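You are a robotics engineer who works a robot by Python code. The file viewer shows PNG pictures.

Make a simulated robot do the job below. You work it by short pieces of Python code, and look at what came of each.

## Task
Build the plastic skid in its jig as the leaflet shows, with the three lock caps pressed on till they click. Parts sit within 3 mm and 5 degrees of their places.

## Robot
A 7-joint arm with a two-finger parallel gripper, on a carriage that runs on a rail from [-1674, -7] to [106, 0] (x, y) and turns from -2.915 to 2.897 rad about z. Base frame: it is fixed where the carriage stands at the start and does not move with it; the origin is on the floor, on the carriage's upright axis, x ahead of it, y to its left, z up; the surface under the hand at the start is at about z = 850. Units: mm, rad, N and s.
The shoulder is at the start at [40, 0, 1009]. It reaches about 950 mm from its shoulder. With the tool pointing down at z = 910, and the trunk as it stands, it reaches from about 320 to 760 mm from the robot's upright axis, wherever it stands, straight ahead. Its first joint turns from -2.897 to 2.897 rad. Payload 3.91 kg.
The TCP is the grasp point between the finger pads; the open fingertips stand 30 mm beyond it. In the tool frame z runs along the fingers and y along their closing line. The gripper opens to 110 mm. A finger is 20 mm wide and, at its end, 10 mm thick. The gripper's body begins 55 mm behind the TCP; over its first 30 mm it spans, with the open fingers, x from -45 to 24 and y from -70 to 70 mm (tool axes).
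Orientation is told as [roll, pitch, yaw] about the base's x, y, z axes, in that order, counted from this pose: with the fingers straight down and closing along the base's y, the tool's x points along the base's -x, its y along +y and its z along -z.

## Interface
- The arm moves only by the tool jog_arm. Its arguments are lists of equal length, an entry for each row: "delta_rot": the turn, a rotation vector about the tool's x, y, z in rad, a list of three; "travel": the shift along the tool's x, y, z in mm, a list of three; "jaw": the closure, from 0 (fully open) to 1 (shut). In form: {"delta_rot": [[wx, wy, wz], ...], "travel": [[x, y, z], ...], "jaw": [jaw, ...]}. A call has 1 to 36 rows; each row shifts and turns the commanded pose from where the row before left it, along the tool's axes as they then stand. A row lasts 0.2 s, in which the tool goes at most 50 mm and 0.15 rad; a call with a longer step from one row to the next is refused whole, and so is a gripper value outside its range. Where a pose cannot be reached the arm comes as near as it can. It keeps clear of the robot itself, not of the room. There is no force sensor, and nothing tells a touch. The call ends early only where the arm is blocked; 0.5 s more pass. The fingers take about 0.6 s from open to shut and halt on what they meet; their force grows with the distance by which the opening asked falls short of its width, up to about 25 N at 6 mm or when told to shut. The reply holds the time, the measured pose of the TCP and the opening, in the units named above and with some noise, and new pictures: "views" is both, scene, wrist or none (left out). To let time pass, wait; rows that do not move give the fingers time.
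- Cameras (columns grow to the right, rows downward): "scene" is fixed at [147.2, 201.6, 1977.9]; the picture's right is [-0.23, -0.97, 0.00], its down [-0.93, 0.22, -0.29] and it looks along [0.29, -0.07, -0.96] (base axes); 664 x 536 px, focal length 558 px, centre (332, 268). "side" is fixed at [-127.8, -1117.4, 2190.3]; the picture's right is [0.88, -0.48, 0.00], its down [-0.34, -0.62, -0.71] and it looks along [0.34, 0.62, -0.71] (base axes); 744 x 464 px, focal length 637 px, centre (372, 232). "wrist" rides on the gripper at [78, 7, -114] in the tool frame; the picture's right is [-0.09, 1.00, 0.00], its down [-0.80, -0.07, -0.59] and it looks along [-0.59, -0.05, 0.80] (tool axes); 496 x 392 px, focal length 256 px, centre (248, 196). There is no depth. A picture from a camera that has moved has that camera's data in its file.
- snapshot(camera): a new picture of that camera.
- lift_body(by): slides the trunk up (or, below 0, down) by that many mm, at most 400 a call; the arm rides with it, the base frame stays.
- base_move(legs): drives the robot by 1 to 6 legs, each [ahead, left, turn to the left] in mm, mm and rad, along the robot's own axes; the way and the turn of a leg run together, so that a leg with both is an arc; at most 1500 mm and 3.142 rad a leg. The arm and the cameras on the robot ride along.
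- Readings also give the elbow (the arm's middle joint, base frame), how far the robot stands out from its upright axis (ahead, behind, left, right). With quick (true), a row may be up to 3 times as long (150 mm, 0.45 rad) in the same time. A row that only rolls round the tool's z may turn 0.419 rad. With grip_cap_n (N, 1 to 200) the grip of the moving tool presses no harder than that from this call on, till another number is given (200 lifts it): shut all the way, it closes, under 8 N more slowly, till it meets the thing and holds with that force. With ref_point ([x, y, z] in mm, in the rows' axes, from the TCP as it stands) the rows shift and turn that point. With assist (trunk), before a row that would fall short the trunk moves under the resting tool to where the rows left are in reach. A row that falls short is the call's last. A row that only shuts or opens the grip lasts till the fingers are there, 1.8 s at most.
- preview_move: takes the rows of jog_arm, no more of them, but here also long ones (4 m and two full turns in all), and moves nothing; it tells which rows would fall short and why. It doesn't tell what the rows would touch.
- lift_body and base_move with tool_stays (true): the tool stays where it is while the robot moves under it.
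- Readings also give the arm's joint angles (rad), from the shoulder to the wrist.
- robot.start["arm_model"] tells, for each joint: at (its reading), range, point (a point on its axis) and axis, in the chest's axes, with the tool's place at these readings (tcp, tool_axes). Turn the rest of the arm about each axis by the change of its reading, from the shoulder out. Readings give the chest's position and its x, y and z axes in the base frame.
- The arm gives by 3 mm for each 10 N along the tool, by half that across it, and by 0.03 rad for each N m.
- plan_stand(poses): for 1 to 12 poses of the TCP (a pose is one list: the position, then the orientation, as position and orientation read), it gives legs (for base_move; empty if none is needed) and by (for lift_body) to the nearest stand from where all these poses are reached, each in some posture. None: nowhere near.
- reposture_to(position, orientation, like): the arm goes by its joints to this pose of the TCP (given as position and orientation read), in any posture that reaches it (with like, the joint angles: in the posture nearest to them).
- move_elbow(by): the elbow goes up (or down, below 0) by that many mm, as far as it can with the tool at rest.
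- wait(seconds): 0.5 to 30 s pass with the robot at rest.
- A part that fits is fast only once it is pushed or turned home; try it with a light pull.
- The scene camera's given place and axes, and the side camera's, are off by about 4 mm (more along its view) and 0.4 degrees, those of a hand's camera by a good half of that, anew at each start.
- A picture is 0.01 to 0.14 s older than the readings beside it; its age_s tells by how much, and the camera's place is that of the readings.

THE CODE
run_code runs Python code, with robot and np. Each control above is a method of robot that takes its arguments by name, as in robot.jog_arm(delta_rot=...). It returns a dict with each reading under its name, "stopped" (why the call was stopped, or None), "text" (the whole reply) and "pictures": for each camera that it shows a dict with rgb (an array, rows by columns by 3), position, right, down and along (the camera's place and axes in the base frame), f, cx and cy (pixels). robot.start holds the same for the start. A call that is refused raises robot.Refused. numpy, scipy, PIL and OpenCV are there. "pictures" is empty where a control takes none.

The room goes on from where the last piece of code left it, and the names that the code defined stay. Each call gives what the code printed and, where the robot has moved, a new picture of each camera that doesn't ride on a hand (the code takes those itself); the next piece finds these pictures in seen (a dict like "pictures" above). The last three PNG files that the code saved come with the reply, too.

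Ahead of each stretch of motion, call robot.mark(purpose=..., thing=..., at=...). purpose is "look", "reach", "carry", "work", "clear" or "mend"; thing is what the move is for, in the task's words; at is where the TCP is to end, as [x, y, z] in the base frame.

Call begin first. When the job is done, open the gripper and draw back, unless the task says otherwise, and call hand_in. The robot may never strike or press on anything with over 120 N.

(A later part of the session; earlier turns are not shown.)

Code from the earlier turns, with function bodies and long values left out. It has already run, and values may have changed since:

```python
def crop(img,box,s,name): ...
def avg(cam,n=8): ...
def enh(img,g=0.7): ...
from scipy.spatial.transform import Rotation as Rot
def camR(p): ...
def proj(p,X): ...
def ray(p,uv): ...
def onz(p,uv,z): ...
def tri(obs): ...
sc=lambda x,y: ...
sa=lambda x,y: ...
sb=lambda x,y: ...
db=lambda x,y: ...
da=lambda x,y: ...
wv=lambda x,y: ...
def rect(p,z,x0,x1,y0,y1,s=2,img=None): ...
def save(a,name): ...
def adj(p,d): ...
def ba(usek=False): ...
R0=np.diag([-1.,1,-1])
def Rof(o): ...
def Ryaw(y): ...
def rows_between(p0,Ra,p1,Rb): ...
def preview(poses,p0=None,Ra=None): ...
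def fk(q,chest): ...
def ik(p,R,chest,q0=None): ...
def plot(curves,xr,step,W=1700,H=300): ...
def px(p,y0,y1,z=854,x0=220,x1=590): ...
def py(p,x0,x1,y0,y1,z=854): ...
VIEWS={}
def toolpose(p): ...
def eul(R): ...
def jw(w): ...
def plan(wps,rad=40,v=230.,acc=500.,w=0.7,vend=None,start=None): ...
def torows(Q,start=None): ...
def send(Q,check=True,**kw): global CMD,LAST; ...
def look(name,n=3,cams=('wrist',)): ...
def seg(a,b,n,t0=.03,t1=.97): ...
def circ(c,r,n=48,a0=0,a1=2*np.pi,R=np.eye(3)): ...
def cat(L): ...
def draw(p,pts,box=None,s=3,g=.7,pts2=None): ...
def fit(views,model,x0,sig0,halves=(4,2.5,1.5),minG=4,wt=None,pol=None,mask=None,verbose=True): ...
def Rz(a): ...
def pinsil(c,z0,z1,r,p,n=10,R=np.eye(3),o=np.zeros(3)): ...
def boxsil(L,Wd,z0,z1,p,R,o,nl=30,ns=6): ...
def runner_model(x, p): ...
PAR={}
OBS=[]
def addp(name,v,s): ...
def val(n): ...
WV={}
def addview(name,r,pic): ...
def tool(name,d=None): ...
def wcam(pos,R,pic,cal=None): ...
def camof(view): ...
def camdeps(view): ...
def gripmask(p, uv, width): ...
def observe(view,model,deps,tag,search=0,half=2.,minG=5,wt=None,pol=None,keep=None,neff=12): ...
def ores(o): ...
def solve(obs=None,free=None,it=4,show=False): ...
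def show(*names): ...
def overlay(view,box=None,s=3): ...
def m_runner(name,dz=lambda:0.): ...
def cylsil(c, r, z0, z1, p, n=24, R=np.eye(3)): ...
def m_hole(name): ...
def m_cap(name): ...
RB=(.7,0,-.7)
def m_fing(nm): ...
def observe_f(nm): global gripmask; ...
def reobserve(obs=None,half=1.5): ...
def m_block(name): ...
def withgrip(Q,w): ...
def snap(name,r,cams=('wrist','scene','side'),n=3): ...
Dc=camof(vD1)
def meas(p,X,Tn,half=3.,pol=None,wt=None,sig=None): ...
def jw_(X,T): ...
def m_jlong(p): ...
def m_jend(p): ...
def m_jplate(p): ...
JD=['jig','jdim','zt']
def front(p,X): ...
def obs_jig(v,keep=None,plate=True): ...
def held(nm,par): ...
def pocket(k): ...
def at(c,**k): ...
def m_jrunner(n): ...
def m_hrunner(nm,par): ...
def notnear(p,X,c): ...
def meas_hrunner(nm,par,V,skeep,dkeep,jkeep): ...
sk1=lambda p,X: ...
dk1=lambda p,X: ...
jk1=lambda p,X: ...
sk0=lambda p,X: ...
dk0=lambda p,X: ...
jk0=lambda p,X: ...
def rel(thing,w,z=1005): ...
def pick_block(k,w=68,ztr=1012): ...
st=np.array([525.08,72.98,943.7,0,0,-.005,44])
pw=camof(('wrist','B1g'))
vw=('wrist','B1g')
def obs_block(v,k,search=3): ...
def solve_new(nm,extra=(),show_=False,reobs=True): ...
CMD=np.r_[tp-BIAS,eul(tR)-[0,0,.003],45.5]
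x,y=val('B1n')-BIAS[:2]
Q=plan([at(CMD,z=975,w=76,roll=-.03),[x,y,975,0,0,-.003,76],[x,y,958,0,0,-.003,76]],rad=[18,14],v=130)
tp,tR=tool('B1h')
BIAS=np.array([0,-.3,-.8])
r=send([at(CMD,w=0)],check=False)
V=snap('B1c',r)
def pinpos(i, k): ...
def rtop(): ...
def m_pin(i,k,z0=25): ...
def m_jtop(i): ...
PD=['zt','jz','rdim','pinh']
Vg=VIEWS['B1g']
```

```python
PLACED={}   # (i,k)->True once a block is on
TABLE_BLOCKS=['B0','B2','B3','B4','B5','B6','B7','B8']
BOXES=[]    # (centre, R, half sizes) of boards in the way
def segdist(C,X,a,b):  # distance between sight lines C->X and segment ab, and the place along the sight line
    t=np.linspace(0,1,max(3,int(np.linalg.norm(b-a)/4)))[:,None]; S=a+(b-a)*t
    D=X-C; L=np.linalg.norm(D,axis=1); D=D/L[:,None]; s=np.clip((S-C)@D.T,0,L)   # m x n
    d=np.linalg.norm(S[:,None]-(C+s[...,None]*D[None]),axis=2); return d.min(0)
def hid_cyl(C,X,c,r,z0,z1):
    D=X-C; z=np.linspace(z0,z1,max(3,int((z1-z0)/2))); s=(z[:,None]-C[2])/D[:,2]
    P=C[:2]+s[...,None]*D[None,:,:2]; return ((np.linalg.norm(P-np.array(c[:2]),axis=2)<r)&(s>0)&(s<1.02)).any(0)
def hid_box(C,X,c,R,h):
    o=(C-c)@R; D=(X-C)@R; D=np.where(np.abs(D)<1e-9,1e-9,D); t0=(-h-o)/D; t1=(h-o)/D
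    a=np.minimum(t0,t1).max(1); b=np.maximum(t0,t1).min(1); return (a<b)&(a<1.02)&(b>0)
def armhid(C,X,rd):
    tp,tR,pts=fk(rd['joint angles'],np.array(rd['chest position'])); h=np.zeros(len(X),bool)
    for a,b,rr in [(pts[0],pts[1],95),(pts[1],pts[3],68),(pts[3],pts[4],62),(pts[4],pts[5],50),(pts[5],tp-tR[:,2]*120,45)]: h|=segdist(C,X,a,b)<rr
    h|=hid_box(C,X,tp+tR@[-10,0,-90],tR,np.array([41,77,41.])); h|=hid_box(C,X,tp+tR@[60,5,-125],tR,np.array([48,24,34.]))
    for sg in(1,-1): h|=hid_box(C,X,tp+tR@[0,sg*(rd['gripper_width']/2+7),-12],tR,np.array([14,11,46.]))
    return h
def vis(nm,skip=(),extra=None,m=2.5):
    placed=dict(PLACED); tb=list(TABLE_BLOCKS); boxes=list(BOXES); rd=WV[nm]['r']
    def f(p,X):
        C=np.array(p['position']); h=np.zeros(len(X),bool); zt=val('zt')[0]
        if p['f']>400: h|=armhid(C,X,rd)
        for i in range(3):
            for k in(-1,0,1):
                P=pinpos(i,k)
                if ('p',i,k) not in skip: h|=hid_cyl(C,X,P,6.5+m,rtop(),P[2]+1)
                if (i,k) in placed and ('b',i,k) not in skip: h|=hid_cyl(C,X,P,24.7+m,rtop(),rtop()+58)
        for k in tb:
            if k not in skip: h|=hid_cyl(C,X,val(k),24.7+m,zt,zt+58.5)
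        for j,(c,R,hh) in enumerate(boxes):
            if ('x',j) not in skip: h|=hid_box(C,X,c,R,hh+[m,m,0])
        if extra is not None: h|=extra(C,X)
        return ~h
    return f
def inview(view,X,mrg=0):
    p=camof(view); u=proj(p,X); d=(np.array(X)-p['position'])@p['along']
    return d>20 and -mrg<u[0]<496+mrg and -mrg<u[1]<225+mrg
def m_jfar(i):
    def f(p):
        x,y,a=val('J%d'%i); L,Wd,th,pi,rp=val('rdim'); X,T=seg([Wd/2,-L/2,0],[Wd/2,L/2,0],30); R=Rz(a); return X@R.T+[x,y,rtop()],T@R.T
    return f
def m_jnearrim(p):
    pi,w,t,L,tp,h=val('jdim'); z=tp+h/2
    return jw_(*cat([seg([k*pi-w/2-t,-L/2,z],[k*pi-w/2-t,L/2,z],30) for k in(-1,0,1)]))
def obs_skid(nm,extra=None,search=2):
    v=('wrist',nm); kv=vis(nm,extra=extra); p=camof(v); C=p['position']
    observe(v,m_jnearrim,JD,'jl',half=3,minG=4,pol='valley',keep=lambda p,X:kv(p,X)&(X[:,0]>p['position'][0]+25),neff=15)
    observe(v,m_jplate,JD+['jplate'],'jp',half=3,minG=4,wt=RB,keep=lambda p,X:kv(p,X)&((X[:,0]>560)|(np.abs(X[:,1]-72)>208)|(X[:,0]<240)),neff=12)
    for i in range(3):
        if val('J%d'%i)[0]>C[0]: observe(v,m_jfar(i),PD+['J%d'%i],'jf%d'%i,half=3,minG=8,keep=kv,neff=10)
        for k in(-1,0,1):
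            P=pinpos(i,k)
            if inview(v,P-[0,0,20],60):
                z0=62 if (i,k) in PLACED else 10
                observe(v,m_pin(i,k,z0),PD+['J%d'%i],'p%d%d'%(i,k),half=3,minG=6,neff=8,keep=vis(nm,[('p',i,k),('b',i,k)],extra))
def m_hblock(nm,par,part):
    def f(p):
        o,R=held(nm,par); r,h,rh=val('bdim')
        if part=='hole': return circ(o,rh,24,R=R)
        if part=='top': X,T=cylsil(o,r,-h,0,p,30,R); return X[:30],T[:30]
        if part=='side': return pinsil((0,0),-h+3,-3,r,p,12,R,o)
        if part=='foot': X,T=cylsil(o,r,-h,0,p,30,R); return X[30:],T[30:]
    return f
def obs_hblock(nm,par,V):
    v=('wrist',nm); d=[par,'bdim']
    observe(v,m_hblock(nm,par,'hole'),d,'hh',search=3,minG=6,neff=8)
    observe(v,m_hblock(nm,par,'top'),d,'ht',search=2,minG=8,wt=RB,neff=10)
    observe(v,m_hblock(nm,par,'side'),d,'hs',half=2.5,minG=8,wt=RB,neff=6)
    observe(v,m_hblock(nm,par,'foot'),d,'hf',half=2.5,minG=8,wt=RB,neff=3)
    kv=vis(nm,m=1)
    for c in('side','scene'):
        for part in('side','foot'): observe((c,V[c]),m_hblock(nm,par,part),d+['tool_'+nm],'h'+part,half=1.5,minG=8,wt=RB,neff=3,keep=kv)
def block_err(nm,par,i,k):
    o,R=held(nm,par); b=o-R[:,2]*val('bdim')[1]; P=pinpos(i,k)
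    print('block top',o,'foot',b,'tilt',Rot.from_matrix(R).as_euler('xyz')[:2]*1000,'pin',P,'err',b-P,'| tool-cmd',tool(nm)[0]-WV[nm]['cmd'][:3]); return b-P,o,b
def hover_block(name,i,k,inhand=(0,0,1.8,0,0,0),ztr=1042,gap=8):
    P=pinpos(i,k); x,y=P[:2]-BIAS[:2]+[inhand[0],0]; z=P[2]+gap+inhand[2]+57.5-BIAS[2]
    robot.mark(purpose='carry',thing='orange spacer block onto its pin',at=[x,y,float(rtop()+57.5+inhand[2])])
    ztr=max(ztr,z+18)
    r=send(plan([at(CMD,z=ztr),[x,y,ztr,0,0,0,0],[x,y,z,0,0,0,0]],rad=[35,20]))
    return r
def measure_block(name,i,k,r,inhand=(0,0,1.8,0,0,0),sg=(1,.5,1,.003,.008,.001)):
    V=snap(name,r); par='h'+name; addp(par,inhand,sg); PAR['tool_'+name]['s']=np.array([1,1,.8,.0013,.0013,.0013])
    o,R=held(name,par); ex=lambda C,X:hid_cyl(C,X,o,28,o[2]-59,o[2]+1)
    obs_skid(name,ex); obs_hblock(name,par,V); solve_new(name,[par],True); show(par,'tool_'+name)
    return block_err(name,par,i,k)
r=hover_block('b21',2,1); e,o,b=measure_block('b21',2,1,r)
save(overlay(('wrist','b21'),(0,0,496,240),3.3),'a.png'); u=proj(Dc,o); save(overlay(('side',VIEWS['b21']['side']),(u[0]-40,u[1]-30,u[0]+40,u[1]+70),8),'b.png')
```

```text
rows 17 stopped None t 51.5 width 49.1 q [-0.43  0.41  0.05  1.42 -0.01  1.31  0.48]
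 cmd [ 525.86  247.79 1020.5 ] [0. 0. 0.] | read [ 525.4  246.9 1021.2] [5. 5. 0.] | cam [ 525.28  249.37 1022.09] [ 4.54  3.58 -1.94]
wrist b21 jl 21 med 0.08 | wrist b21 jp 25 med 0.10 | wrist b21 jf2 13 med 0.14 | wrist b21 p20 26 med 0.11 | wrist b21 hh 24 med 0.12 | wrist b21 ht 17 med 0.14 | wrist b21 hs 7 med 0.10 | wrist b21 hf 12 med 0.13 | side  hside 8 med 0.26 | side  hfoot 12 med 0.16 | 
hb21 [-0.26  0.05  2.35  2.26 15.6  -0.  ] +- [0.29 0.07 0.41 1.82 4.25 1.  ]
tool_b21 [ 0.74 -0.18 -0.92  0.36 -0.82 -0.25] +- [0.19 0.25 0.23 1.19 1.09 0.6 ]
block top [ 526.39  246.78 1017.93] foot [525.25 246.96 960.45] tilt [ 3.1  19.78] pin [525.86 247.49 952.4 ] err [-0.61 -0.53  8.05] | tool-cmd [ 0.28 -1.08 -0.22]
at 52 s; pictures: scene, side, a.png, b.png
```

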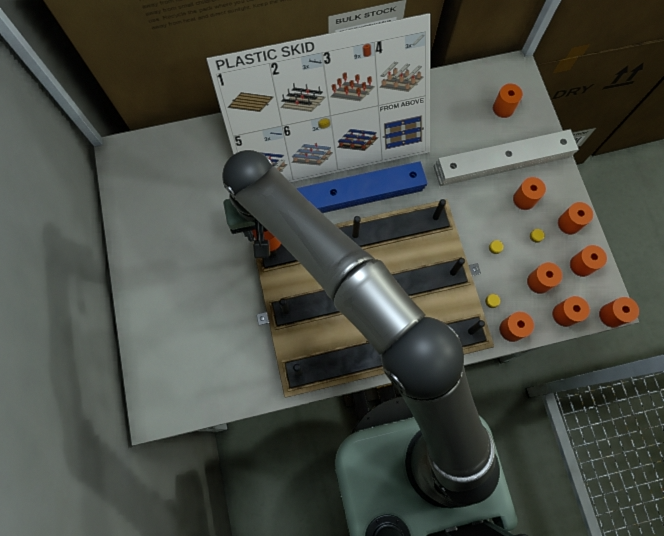

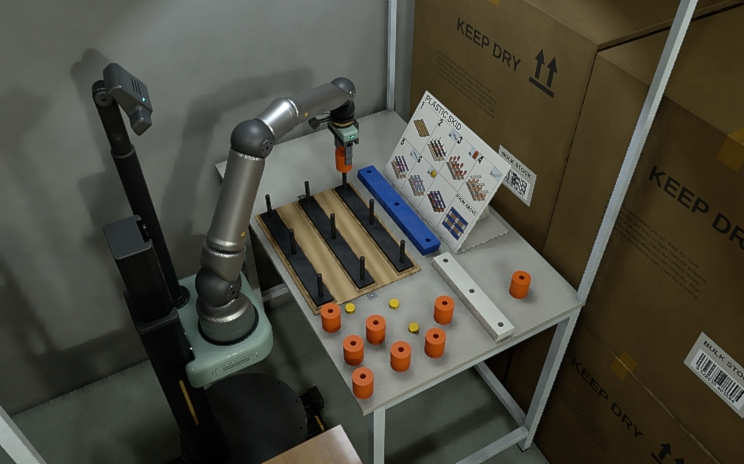

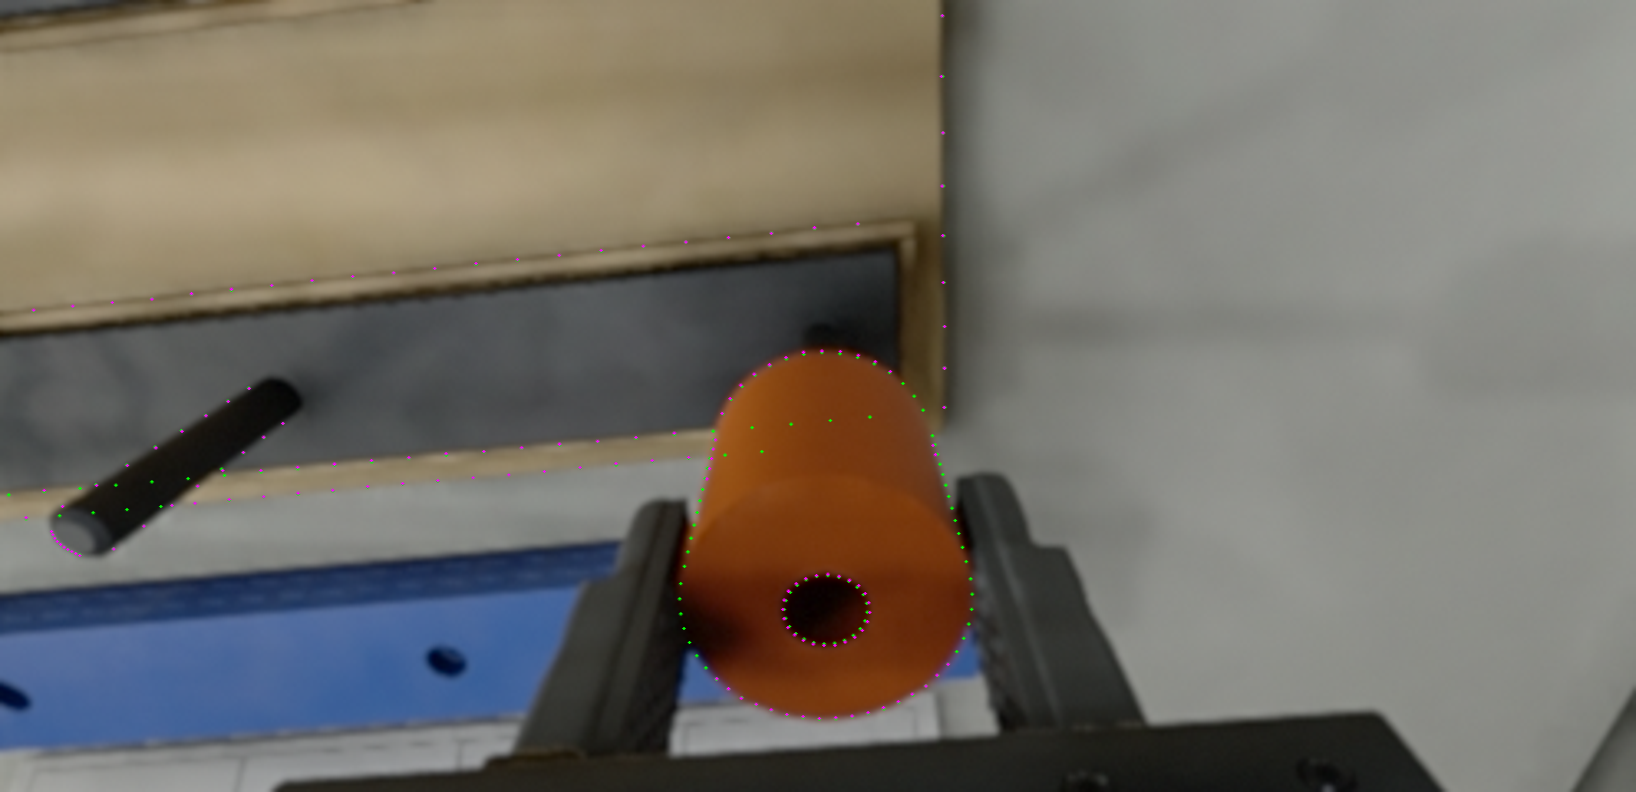

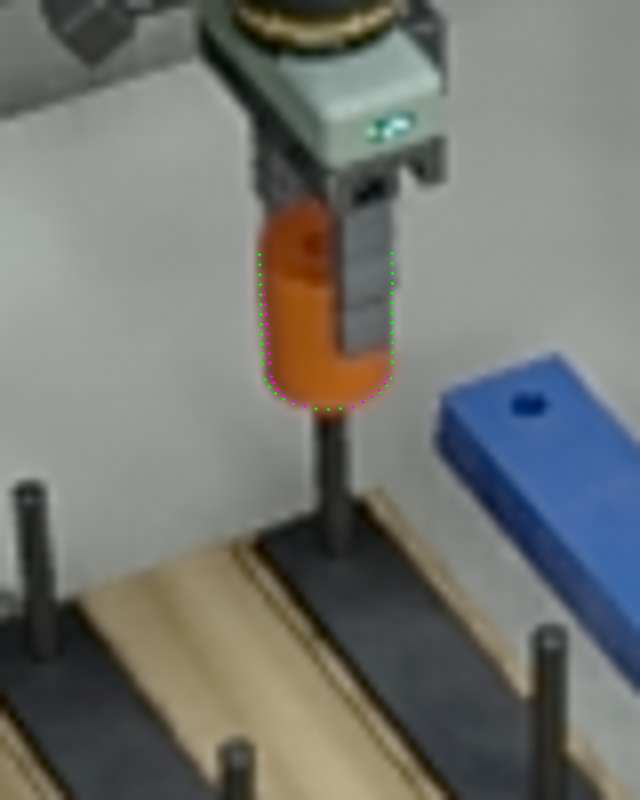

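```python
addp('bh',60,2)
def m_hblock(nm,par,part):
    def f(p):
        o,R=held(nm,par); r,_,rh=val('bdim'); h=val('bh')[0]
        if part=='hole': return circ(o,rh,24,R=R)
        if part=='top': X,T=cylsil(o,r,-h,0,p,30,R); return X[:30],T[:30]
        if part=='side': return pinsil((0,0),-h+3,-3,r,p,12,R,o)
        if part=='foot': X,T=cylsil(o,r,-h,0,p,30,R); return X[30:],T[30:]
    return f
def obs_hblock(nm,par,V):
    v=('wrist',nm); d=[par,'bdim','bh']
    observe(v,m_hblock(nm,par,'hole'),d,'hh',search=3,minG=6,neff=8)
    observe(v,m_hblock(nm,par,'top'),d,'ht',search=2,minG=8,wt=RB,neff=10)
    observe(v,m_hblock(nm,par,'side'),d,'hs',half=2.5,minG=8,wt=RB,neff=6)
    observe(v,m_hblock(nm,par,'foot'),d,'hf',half=2.5,minG=8,wt=RB,neff=3)
    kv=vis(nm,m=1)
    for c in('side','scene'):
        for part in('side','foot'): observe((c,V[c]),m_hblock(nm,par,part),d+['tool_'+nm],'h'+part,half=1.5,minG=8,wt=RB,neff=3,keep=kv)
def block_err(nm,par,i,k):
    o,R=held(nm,par); b=o-R[:,2]*val('bh')[0]; P=pinpos(i,k)
    print('block top',o,'foot',b,'tilt',Rot.from_matrix(R).as_euler('xyz')[:2]*1000,'pin',P,'err',b-P,'| tool-cmd',tool(nm)[0]-WV[nm]['cmd'][:3]); return b-P,o,b
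addp('hb21',[0,0,2,0,-.004,0],[1,.5,1,.003,.003,.001]); obs_hblock('b21','hb21',VIEWS['b21'])
solve_new('b21',['hb21','bh'],True); show('bh','hb21'); e,o,b=block_err('b21','hb21',2,1)
```

```text
wrist b21 jl 21 med 0.08 | wrist b21 jp 25 med 0.11 | wrist b21 jf2 13 med 0.14 | wrist b21 p20 26 med 0.12 | wrist b21 hh 24 med 0.16 | wrist b21 ht 17 med 0.19 | wrist b21 hs 7 med 0.15 | wrist b21 hf 12 med 0.15 | side  hside 9 med 0.22 | side  hfoot 12 med 0.22 | 
bh [60.18] +- [0.72]
hb21 [-0.07  0.06  2.15  3.19 -0.4   0.  ] +- [0.27 0.07 0.39 1.77 2.7  1.  ]
block top [ 526.16  246.87 1018.23] foot [525.94 246.99 958.05] tilt [2.04 3.62] pin [525.86 247.49 952.4 ] err [ 0.08 -0.5   5.65] | tool-cmd [ 0.24 -0.99 -0.12]
at 52 s; pictures: none, as the robot has not moved
```

```python
PAR['bh']['m'][0]=60.1; PAR['bh']['s'][0]=.2
def inhand_quick(nm,r,base):
    V=snap(nm,r,('wrist',),2); par='h'+nm; addp(par,val(base),[1,.3,5,.003,.003,.001]); v=('wrist',nm); d=[par,'bdim','bh']
    observe(v,m_hblock(nm,par,'top'),d,'ht',search=4,minG=8,wt=RB,neff=10); observe(v,m_hblock(nm,par,'foot'),d,'hf',search=3,minG=8,wt=RB,neff=3)
    obs=[o for o in OBS if par in o['deps']]; solve(obs,lambda x:x==par); OBS[:]=[o for o in OBS if par not in o['deps']]
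    print('  slip in hand',val(par)[:3]-val(base)[:3]); return val(par)[:3]-val(base)[:3]
z0=CMD[2]; c=at(CMD,dx=-e[0],dy=-e[1]); drop=b[2]-rtop()
r=send([at(c,dz=-2),at(c,dz=-5),at(c,dz=-9),at(c,dz=-15)]); s=inhand_quick('b21a',r,'hb21')
assert not r['stopped'] and r['position'][2]-CMD[2]<1.5 and abs(s[2])<1.2
r=send(plan([at(c,z=z0-drop-.5)],v=110,vend=(12,40))); s=inhand_quick('b21s',r,'hb21')
save(draw(WV['b21s']['pic'],None,(0,0,496,240),3.3),'a.png')
```

```text
rows 4 stopped None t 52.8 width 49.1 q [-0.43  0.42  0.05  1.44 -0.02  1.28  0.48]
 cmd [ 525.78  248.29 1005.5 ] [0. 0. 0.] | read [ 525.9  247.2 1006.4] [5. 5. 0.] | cam [ 525.34  248.93 1008.08] [ 5.77  4.92 -0.41]
  slip in hand [ 0.41  0.03 -0.29]
rows 6 stopped None t 54.2 width 49.1 q [-0.43  0.48  0.05  1.57 -0.02  1.1   0.49]
 cmd [525.78 248.29 931.05] [0. 0. 0.] | read [525.5 247.9 933.5] [3. 5. 0.] | cam [525.47 248.92 933.15] [ 4.57  2.79 -1.37]
  slip in hand [ 0.47  0.03 -1.05]
at 54 s; pictures: scene, side, a.png
```

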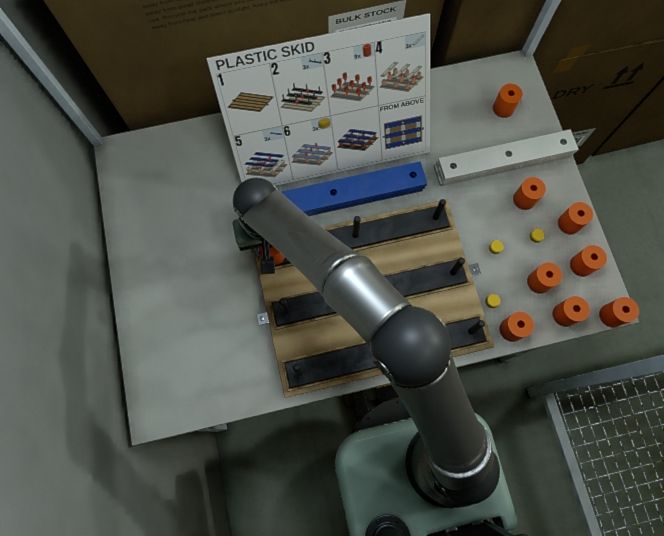

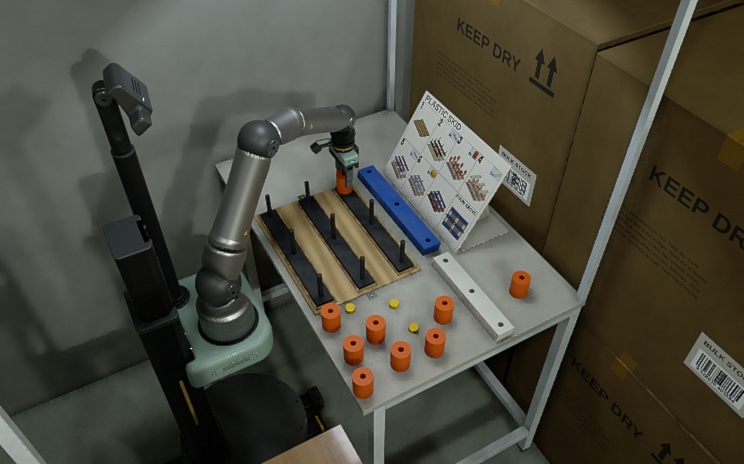

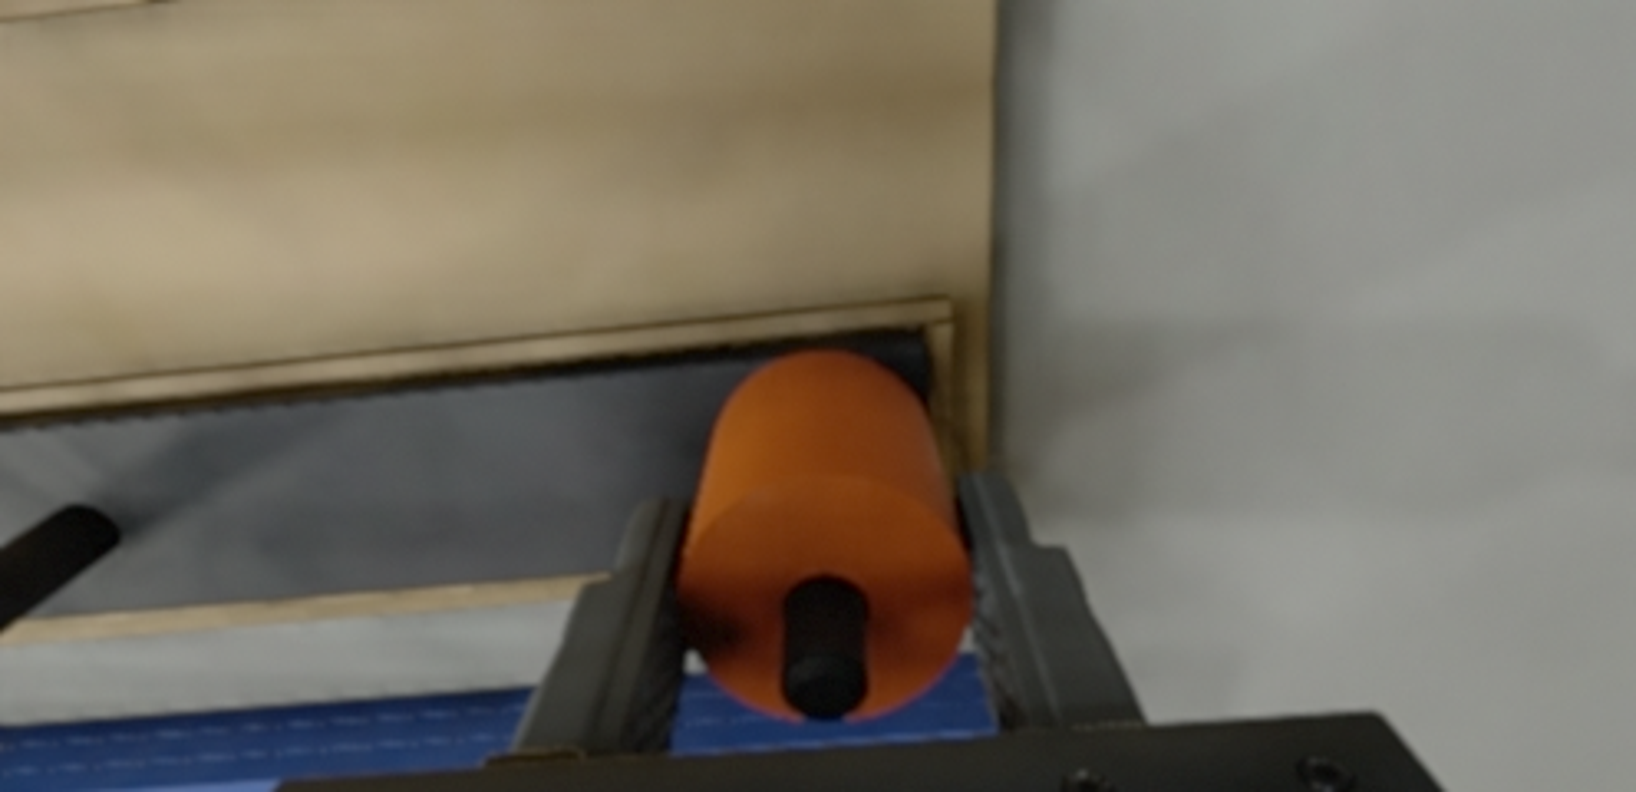

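```python
BIAS=np.array([0,-.8,-.5])
def pick_block(k,w=76,ztr=1016,zh=958):
    x,y=val(k)-BIAS[:2]
    robot.mark(purpose='reach',thing='orange spacer block',at=[x,y,912])
    r=send(plan([at(CMD,z=ztr,w=w),[x,y,ztr,0,0,0,w],[x,y,zh,0,0,0,w]],rad=[22,36]))
    assert not r['stopped']
    nm=k+'h'; V=snap(nm,r,n=2); PAR['tool_'+nm]['s']=np.array([1,1,.8,.0013,.0013,.0013])
    obs_block(('wrist',nm),k,6); solve_new(nm)
    tp,tR=tool(nm); e=tp[:2]-val(k); print('  hand minus block',e,'tool-cmd',tp-CMD[:3],[round(float(np.median(np.abs(ores(o)))),2) for o in OBS if 'tool_'+nm in o['deps']])
    assert np.abs(e).max()<3.5
    r=send(plan([at(CMD,dx=-e[0],dy=-e[1],z=912,w=w-8)],v=130)); assert not r['stopped']
    r=send([at(CMD,w=0)],check=False); assert 47.5<r['gripper_width']<51
    TABLE_BLOCKS.remove(k); return r
def hover_block(i,k,dz=2.2,ztr=1044,gap=6,dx=0):
    P=pinpos(i,k); x,y=P[:2]-BIAS[:2]+[dx,0]; z=P[2]+gap+dz+60.1-BIAS[2]
    robot.mark(purpose='carry',thing='orange spacer block onto its pin',at=[x,y,float(rtop()+60+dz)])
    ztr=max(ztr,z+18)
    r=send(plan([at(CMD,z=ztr),[x,y,ztr,0,0,0,0],[x,y,z,0,0,0,0]],rad=[35,20])); assert not r['stopped']
    return r
def measure_block(name,i,k,r,inhand=(0,0,2.4,0,-.002,0),sg=(1,.5,1,.003,.004,.001)):
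    V=snap(name,r); par='h'+name; addp(par,inhand,sg); PAR['tool_'+name]['s']=np.array([1,1,.8,.0013,.0013,.0013])
    o,R=held(name,par); ex=lambda C,X:hid_cyl(C,X,o,28,o[2]-61,o[2]+1)
    obs_skid(name,ex); obs_hblock(name,par,V); solve_new(name,[par],True); show(par,'tool_'+name)
    save(overlay(('wrist',name),(0,0,496,240),3),'a.png')
    return block_err(name,par,i,k)
def seat_block(name,i,k,e,b):
    z0=CMD[2]; c=at(CMD,dx=-e[0],dy=-e[1]); drop=b[2]-rtop(); g=e[2]
    Q=[at(c,dz=-g*.35),at(c,dz=-g*.9),at(c,dz=-g-4),at(c,dz=-g-11)]
    Q=np.vstack([Q,plan([at(c,z=z0-drop+.2)],v=110,acc=900,vend=(10,40),start=Q[-1])])
    r=send(Q); s=inhand_quick(name+'s',r,'h'+name)
    assert not r['stopped'] and abs(r['position'][2]-CMD[2])<3.5 and abs(s[2])<2.5
    PLACED[(i,k)]=True; return r
PLACED[(2,1)]=True
rel('orange spacer block',76)
pick_block('B2'); r=hover_block(2,0); e,o,b=measure_block('b20',2,0,r)
```

```text
rows 1 stopped None t 54.8 width 76.5 q [-0.43  0.48  0.05  1.57 -0.02  1.1   0.49]
 cmd [525.78 248.29 931.05] [0. 0. 0.] | read [525.4 247.8 933.9] [5. 4. 0.] | cam [525.43 248.85 933.49] [ 4.96  2.27 -1.45]
rows 18 stopped None t 58.9 width 76.5 q [ 0.4   0.56 -0.24  1.39  0.14  1.22 -0.66]
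 cmd [ 529.73 -307.21  958.  ] [0. 0. 0.] | read [ 530.9 -309.2  955.8] [5. 5. 0.] | cam [ 530.79 -307.5   956.67] [ 4.04  2.63 -0.83]
  hand minus block [ 0.39 -0.57] tool-cmd [ 0.39 -1.37 -1.93] [0.1, 0.05]
rows 3 stopped None t 59.9 width 68.1 q [ 0.4   0.6  -0.23  1.46  0.14  1.11 -0.66]
 cmd [ 529.34 -306.64  912.  ] [0. 0. 0.] | read [ 528.8 -306.8  911.5] [5. 5. 0.] | cam [ 529.53 -305.43  912.32] [ 5.2   3.19 -1.55]
rows 1 stopped None t 60.9 width 49.1 q [ 0.41  0.6  -0.23  1.46  0.14  1.11 -0.66]
 cmd [ 529.34 -306.64  912.  ] [0. 0. 0.] | read [ 529.1 -307.5  911.5] [5. 5. 0.] | cam [ 528.64 -307.36  912.46] [ 5.34  3.91 -2.18]
rows 15 stopped None t 64.3 width 49.1 q [-0.17  0.27 -0.03  1.6   0.02  1.28  0.14]
 cmd [ 526.06   73.28 1031.8 ] [0. 0. 0.] | read [ 524.5   73.4 1033.8] [5. 5. 0.] | cam [ 526.5    74.27 1034.59] [ 6.52  3.46 -0.9 ]
wrist b20 jl 30 med 0.08 | wrist b20 jp 29 med 0.10 | wrist b20 jf2 22 med 0.13 | wrist b20 p2-1 26 med 0.11 | wrist b20 p21 26 med 0.08 | wrist b20 hh 24 med 0.15 | wrist b20 ht 17 med 0.10 | wrist b20 hs 8 med 0.08 | wrist b20 hf 14 med 0.09 | side  hside 9 med 0.16 | side  hfoot 12 med 0.17 | scene  hfoot 4 med 0.07 | 
hb20 [-0.52  0.01  2.99  4.7   4.09 -0.  ] +- [0.27 0.07 0.39 1.7  3.06 1.  ]
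tool_b20 [ 1.57 -0.17 -0.85 -1.17 -0.33  0.31] +- [0.13 0.26 0.13 0.93 0.94 0.42]
block top [ 526.57   73.26 1029.96] foot [526.04  73.2  969.78] tilt [-0.86  8.76] pin [526.06  72.48 963.  ] err [-0.02  0.72  6.78] | tool-cmd [ 0.01 -0.05  1.15]
at 64 s; pictures: scene, side, a.png
```

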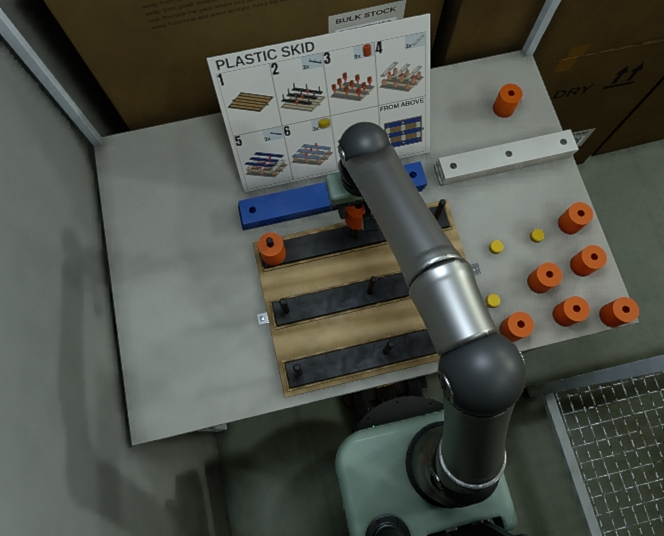

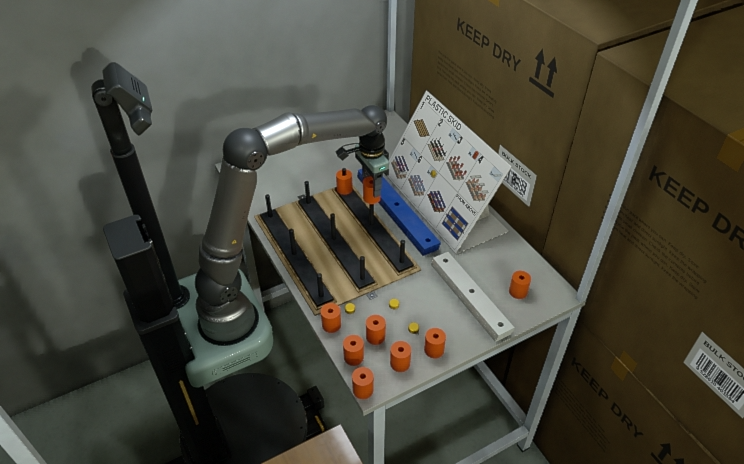

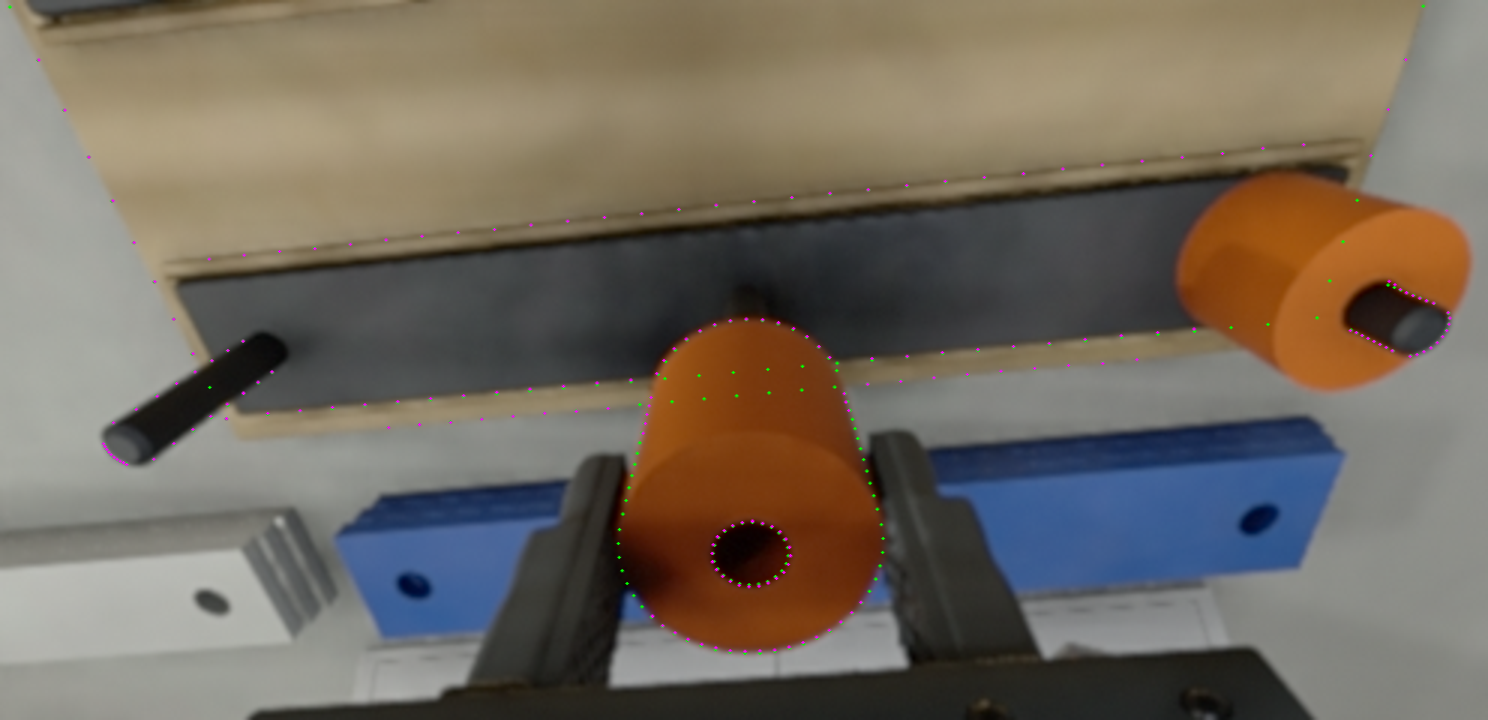

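```python
BIAS=np.array([0,-.5,-.8]); CMD[:3]=tool('b20')[0]-BIAS; CMD[3:5]=[.005,.0045]
r=seat_block('b20',2,0,e,b)
x,y=val('B0'); 
def tilted(pt,yaw,pitch,back=15):   # TCP for a point 'back' mm along the fingers
    return np.array(pt)-Rof([0,pitch,yaw])[:,2]*back
for pitch in(-.35,-.42,-.5):
    for z in (893.6,950):
        T=tilted([x,y,z],-.42,pitch); q,er=ik(T,Rof([0,pitch,-.42]),np.array([0,0,947.5])); print(pitch,z,T,q,round(er,1))
save(draw(WV['b20s']['pic'],None,(0,0,496,240),3),'a.png')
```

```text
rows 9 stopped None t 66.4 width 49.1 q [-0.17  0.35 -0.03  1.77  0.02  1.02  0.13]
 cmd [526.09  73.01 933.27] [5.  4.5 0. ] | read [526.2  72.4 934.8] [5. 4. 0.] | cam [527.03  74.32 934.29] [4.22 2.39 0.51]
  slip in hand [ 0.26  0.08 -0.95]
-0.35 893.6 [ 751.51 -332.02  907.69] [ 0.44  1.08 -0.    0.58  0.01  1.14 -0.02] 0.0
-0.35 950 [ 751.51 -332.02  964.09] [ 0.44  1.19  0.02  0.2  -0.01  1.4  -0.02] 0.5
-0.42 893.6 [ 750.62 -331.62  907.3 ] [ 0.44  1.   -0.    0.75  0.01  0.97 -0.02] 0.0
-0.42 950 [ 750.62 -331.62  963.7 ] [ 0.44  1.    0.    0.6   0.01  1.13 -0.02] 0.0
-0.5 893.6 [ 749.64 -331.18  906.76] [ 0.44  0.93 -0.    0.9   0.01  0.81 -0.03] 0.0
-0.5 950 [ 749.64 -331.18  963.16] [ 0.44  0.91  0.    0.79  0.01  0.94 -0.02] 0.0
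at 66 s; pictures: scene, side, a.png
```

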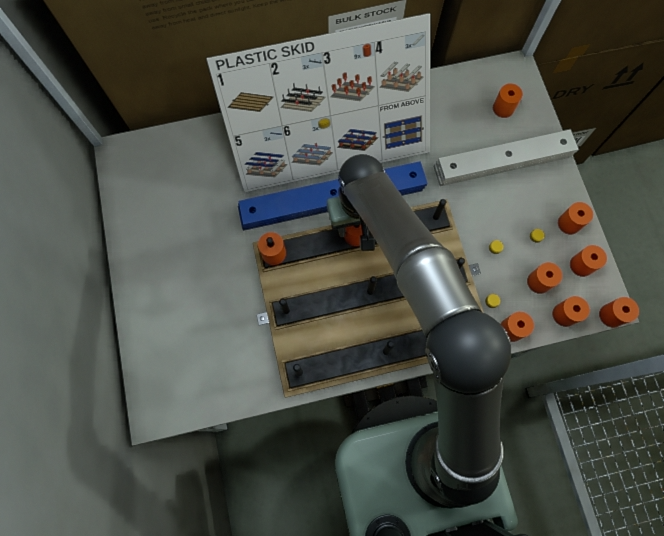

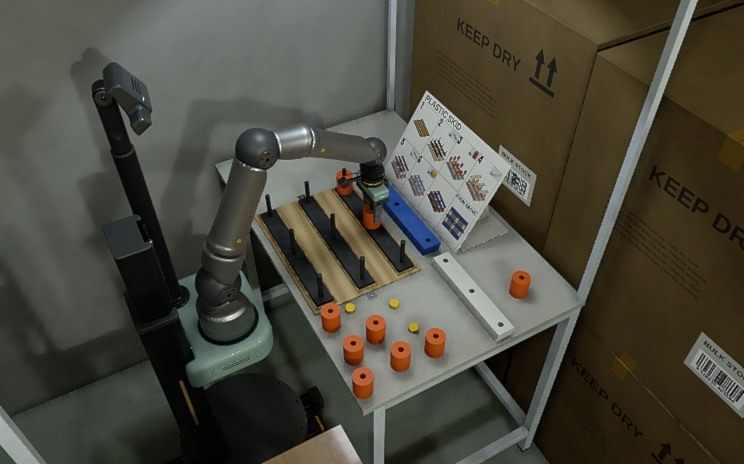

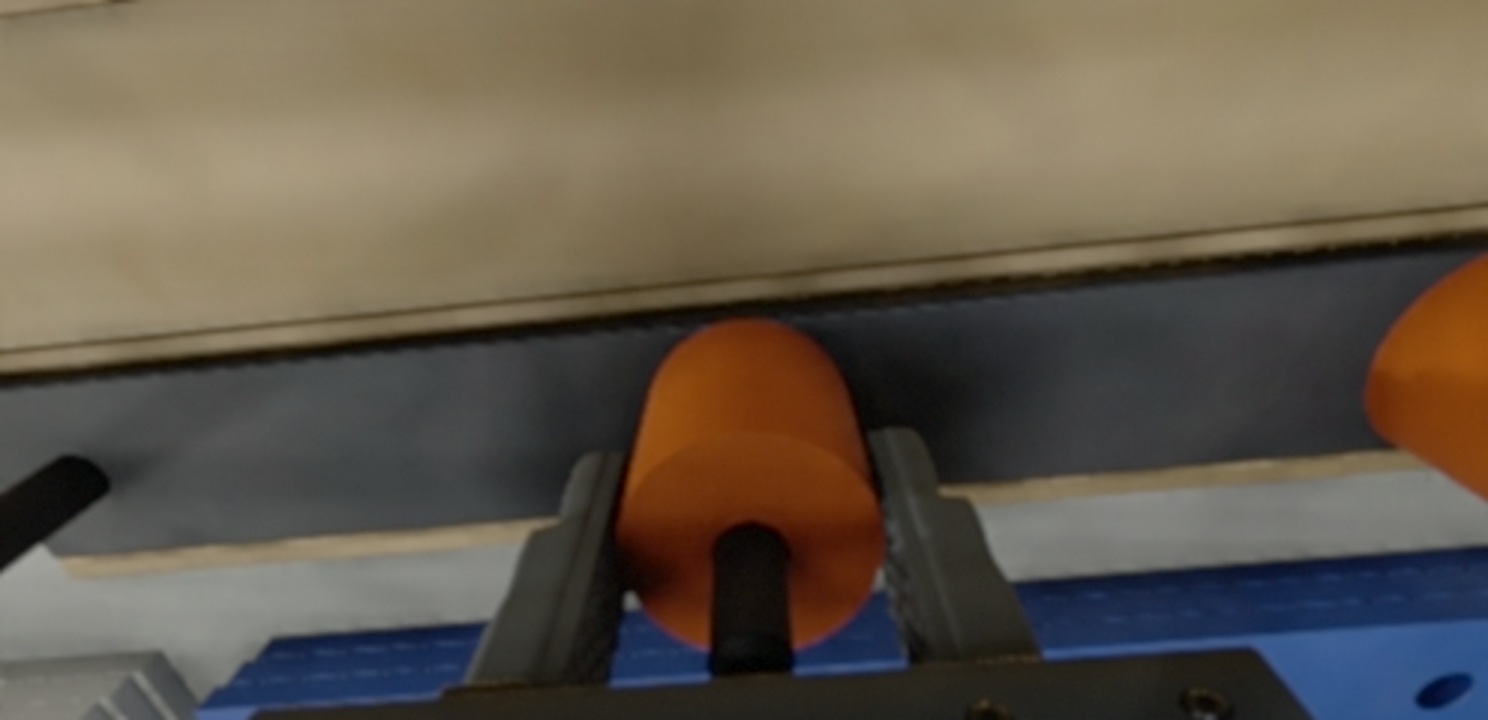

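```python
rel('orange spacer block',76)
YW,PT=-.42,-.42
x,y=val('B0'); Tg=tilted([x,y,893.6],YW,PT)-BIAS
robot.mark(purpose='reach',thing='far orange spacer block',at=list(map(float,Tg)))
r=send(plan([at(CMD,z=1020),[Tg[0],Tg[1],1005,0,PT,YW,80],[Tg[0],Tg[1],Tg[2]+50,0,PT,YW,80]],rad=[22,30]))
V=snap('B0h',r); PAR['tool_B0h']['s']=np.array([1,1,.8,.0013,.0013,.0013]); obs_block(('wrist','B0h'),'B0',6); solve_new('B0h',show_=True)
tp,tR=tool('B0h'); e=(tp+tR[:,2]*15)[:2]-val('B0'); print(e,tp-CMD[:3],eul(tR)*1000)
save(overlay(('wrist','B0h'),(0,0,496,240),3),'a.png')
addp('pbz21',0,5)
def m_pblock(i,k):
    def f(p):
        P=pinpos(i,k); d=val('pb%d%d'%(i,k)); return circ([P[0]+d[0],P[1]+d[1],rtop()+60.1+d[2]],val('bdim')[0],40)
    return f
addp('pb21',[0,0,0],[.5,.5,5]); o_=observe(('wrist','b20'),m_pblock(2,1),['pb21'],'pb21',search=2,minG=6); solve([o_],lambda d:d=='pb21'); show('pb21'); OBS.remove(o_)
```

```text
rows 1 stopped None t 66.9 width 76.3 q [-0.17  0.35 -0.03  1.77  0.02  1.02  0.13]
 cmd [526.09  73.01 933.27] [5.  4.5 0. ] | read [526.7  72.2 933. ] [3. 5. 0.] | cam [526.68  73.18 932.96] [ 4.02  2.77 -1.02]
rows 16 stopped None t 70.6 width 79.2 q [ 0.39  1.   -0.17  0.63  0.18  1.1  -0.08]
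 cmd [ 750.62 -331.12  958.1 ] [   0. -420. -420.] | read [ 749.6 -332.5  959.1] [   1. -421. -423.] | cam [ 749.98 -330.66  959.1 ] [   3.26 -422.58 -423.18]
wrist B0h B0 24 med 0.13 | wrist B0h B0h 19 med 0.20 | 
[-1.76 -0.24] [-1.78 -0.73  0.3 ] [   1.05 -421.31 -423.02]
pb21 [-0.4   0.06  1.21] +- [0.16 0.33 0.42]
at 71 s; pictures: scene, side, a.png
```

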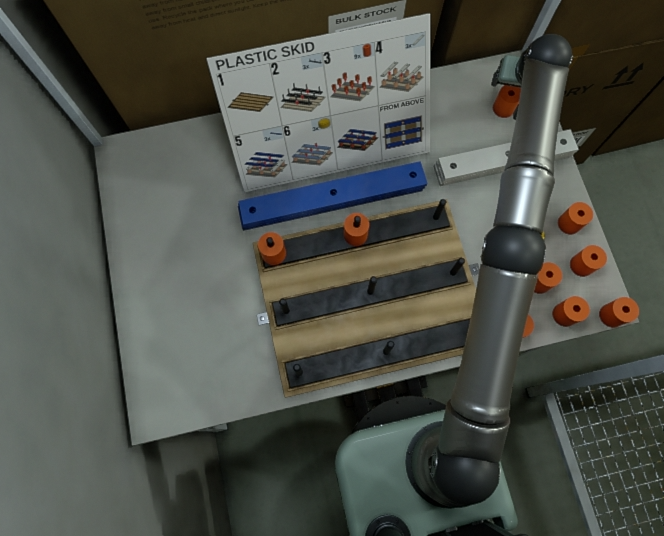

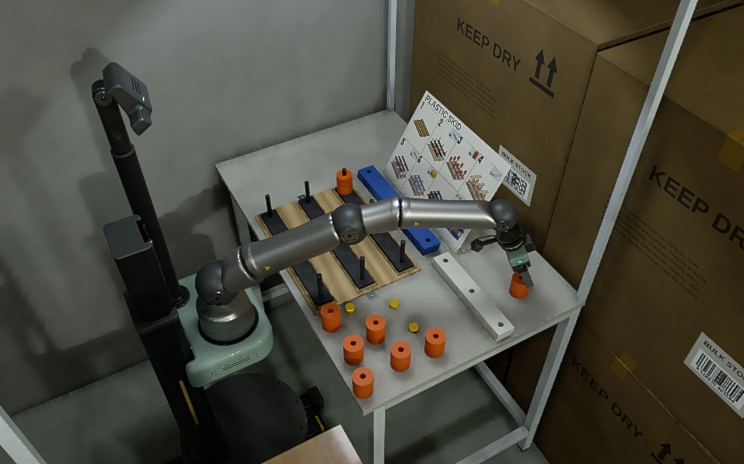

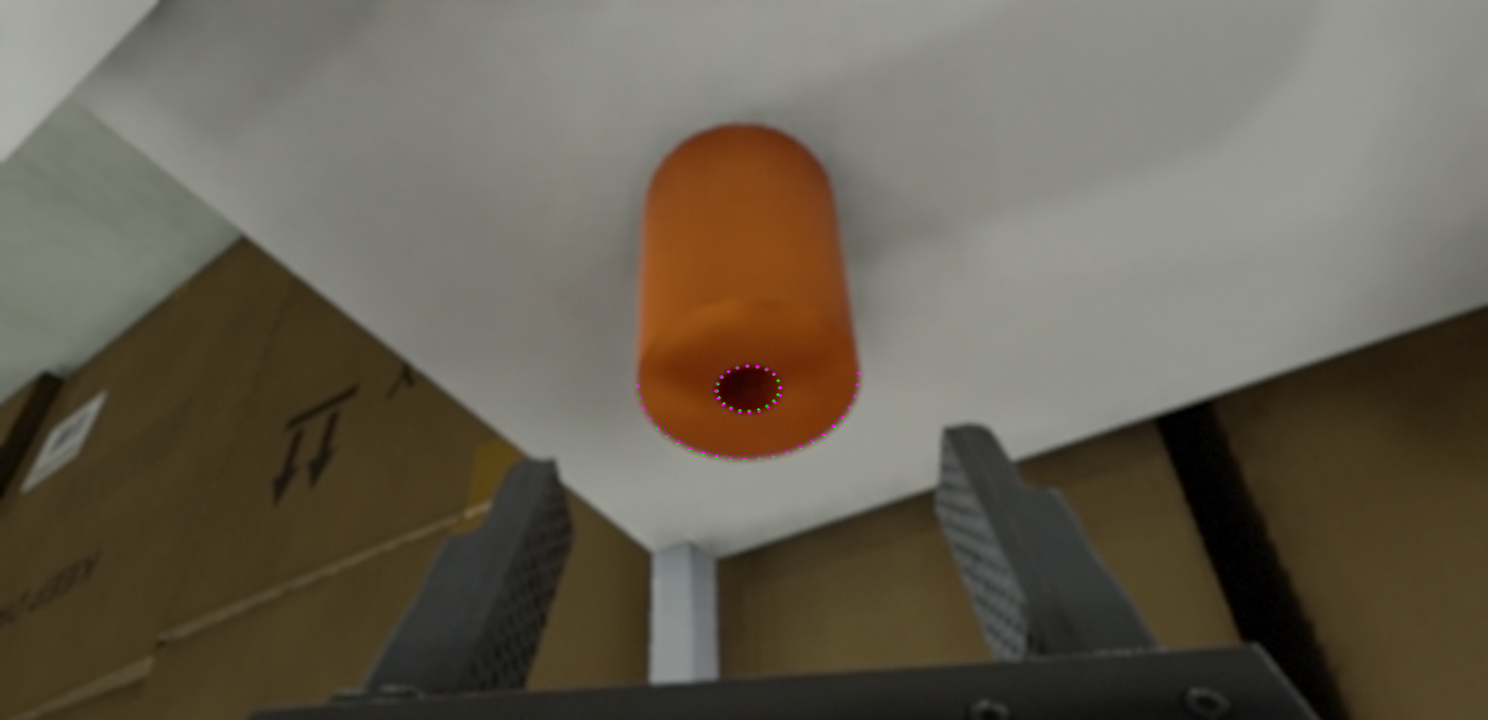

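```python
r=send(plan([at(CMD,dx=-e[0]*.8,dy=-e[1],z=Tg[2]-.5,w=72)],v=130)); assert not r['stopped']
r=send([at(CMD,w=0)],check=False); assert 47.5<r['gripper_width']<51; TABLE_BLOCKS.remove('B0')
V=snap('B0c',r,('wrist',),2); tp,tR=tool('B0c')
Rrel=tR.T@Rz(YW)@R0.T; ih=np.r_[Rof([0,PT,YW]).T@[0,0,15]+[0,0,15],Rot.from_matrix(Rrel).as_rotvec()]; print(ih)
P=pinpos(2,-1); Tp=tilted([P[0],P[1],P[2]+7+45.1],YW,PT)-BIAS
robot.mark(purpose='carry',thing='orange spacer block onto its pin',at=[float(Tp[0]),float(Tp[1]),929])
r=send(plan([at(CMD,z=985),at(CMD,x=640,y=-220,z=1038),at(CMD,x=Tp[0],y=Tp[1],z=1038),at(CMD,x=Tp[0],y=Tp[1],z=Tp[2])],rad=[35,40,18]))
e,o,b=measure_block('b2-1',2,-1,r,ih,(1.5,.5,1.5,.003,.005,.003))
u=proj(Dc,o); save(overlay(('side',VIEWS['b2-1']['side']),(u[0]-40,u[1]-30,u[0]+40,u[1]+70),8),'b.png')
```

```text
rows 3 stopped None t 72.0 width 71.8 q [ 0.38  1.01 -0.17  0.75  0.18  0.97 -0.09]
 cmd [ 752.03 -330.88  907.6 ] [   0. -420. -420.] | read [ 751.2 -332.   907. ] [   1. -421. -423.] | cam [ 752.16 -331.04  907.31] [   3.54 -423.54 -423.01]
rows 1 stopped None t 73.0 width 49.5 q [ 0.38  1.01 -0.17  0.75  0.18  0.97 -0.09]
 cmd [ 752.03 -330.88  907.6 ] [   0. -420. -420.] | read [ 751.2 -332.   907.1] [   1. -421. -423.] | cam [ 752.08 -331.06  907.44] [   3.45 -423.8  -423.  ]
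[-6.12 -0.    1.3   0.    0.42 -0.  ]
rows 12 stopped None t 75.9 width 49.5 q [-0.08  0.09 -0.26  1.94 -0.12  0.72  0.32]
 cmd [ 520.68  -99.53 1018.99] [   0. -420. -420.] | read [ 520.6 -101.9 1017.9] [   1. -421. -423.] | cam [ 520.85  -99.51 1019.39] [   3.33 -422.51 -423.71]
wrist b2-1 jp 15 med 0.11 | wrist b2-1 jf2 8 med 0.12 | wrist b2-1 p2-1 8 med 0.17 | wrist b2-1 hh 24 med 0.09 | wrist b2-1 ht 21 med 0.10 | wrist b2-1 hs 9 med 0.08 | wrist b2-1 hf 15 med 0.40 | side  hside 9 med 0.10 | side  hfoot 10 med 0.22 | 
hb2-1 [ -6.32  -0.01   0.16   0.52 423.71  -2.78] +- [0.26 0.08 0.35 1.87 3.84 2.96]
tool_b2-1 [-0.11  1.25 -0.19 -0.22  0.22  0.1 ] +- [0.35 0.21 0.51 1.1  1.18 1.06]
block top [ 525.81 -103.05 1020.14] foot [ 525.64 -103.01  959.96] tilt [-0.46  2.82] pin [ 526.27 -102.53  952.4 ] err [-0.63 -0.48  7.57] | tool-cmd [-0.19 -1.12 -1.28]
at 76 s; pictures: scene, side, a.png, b.png
```

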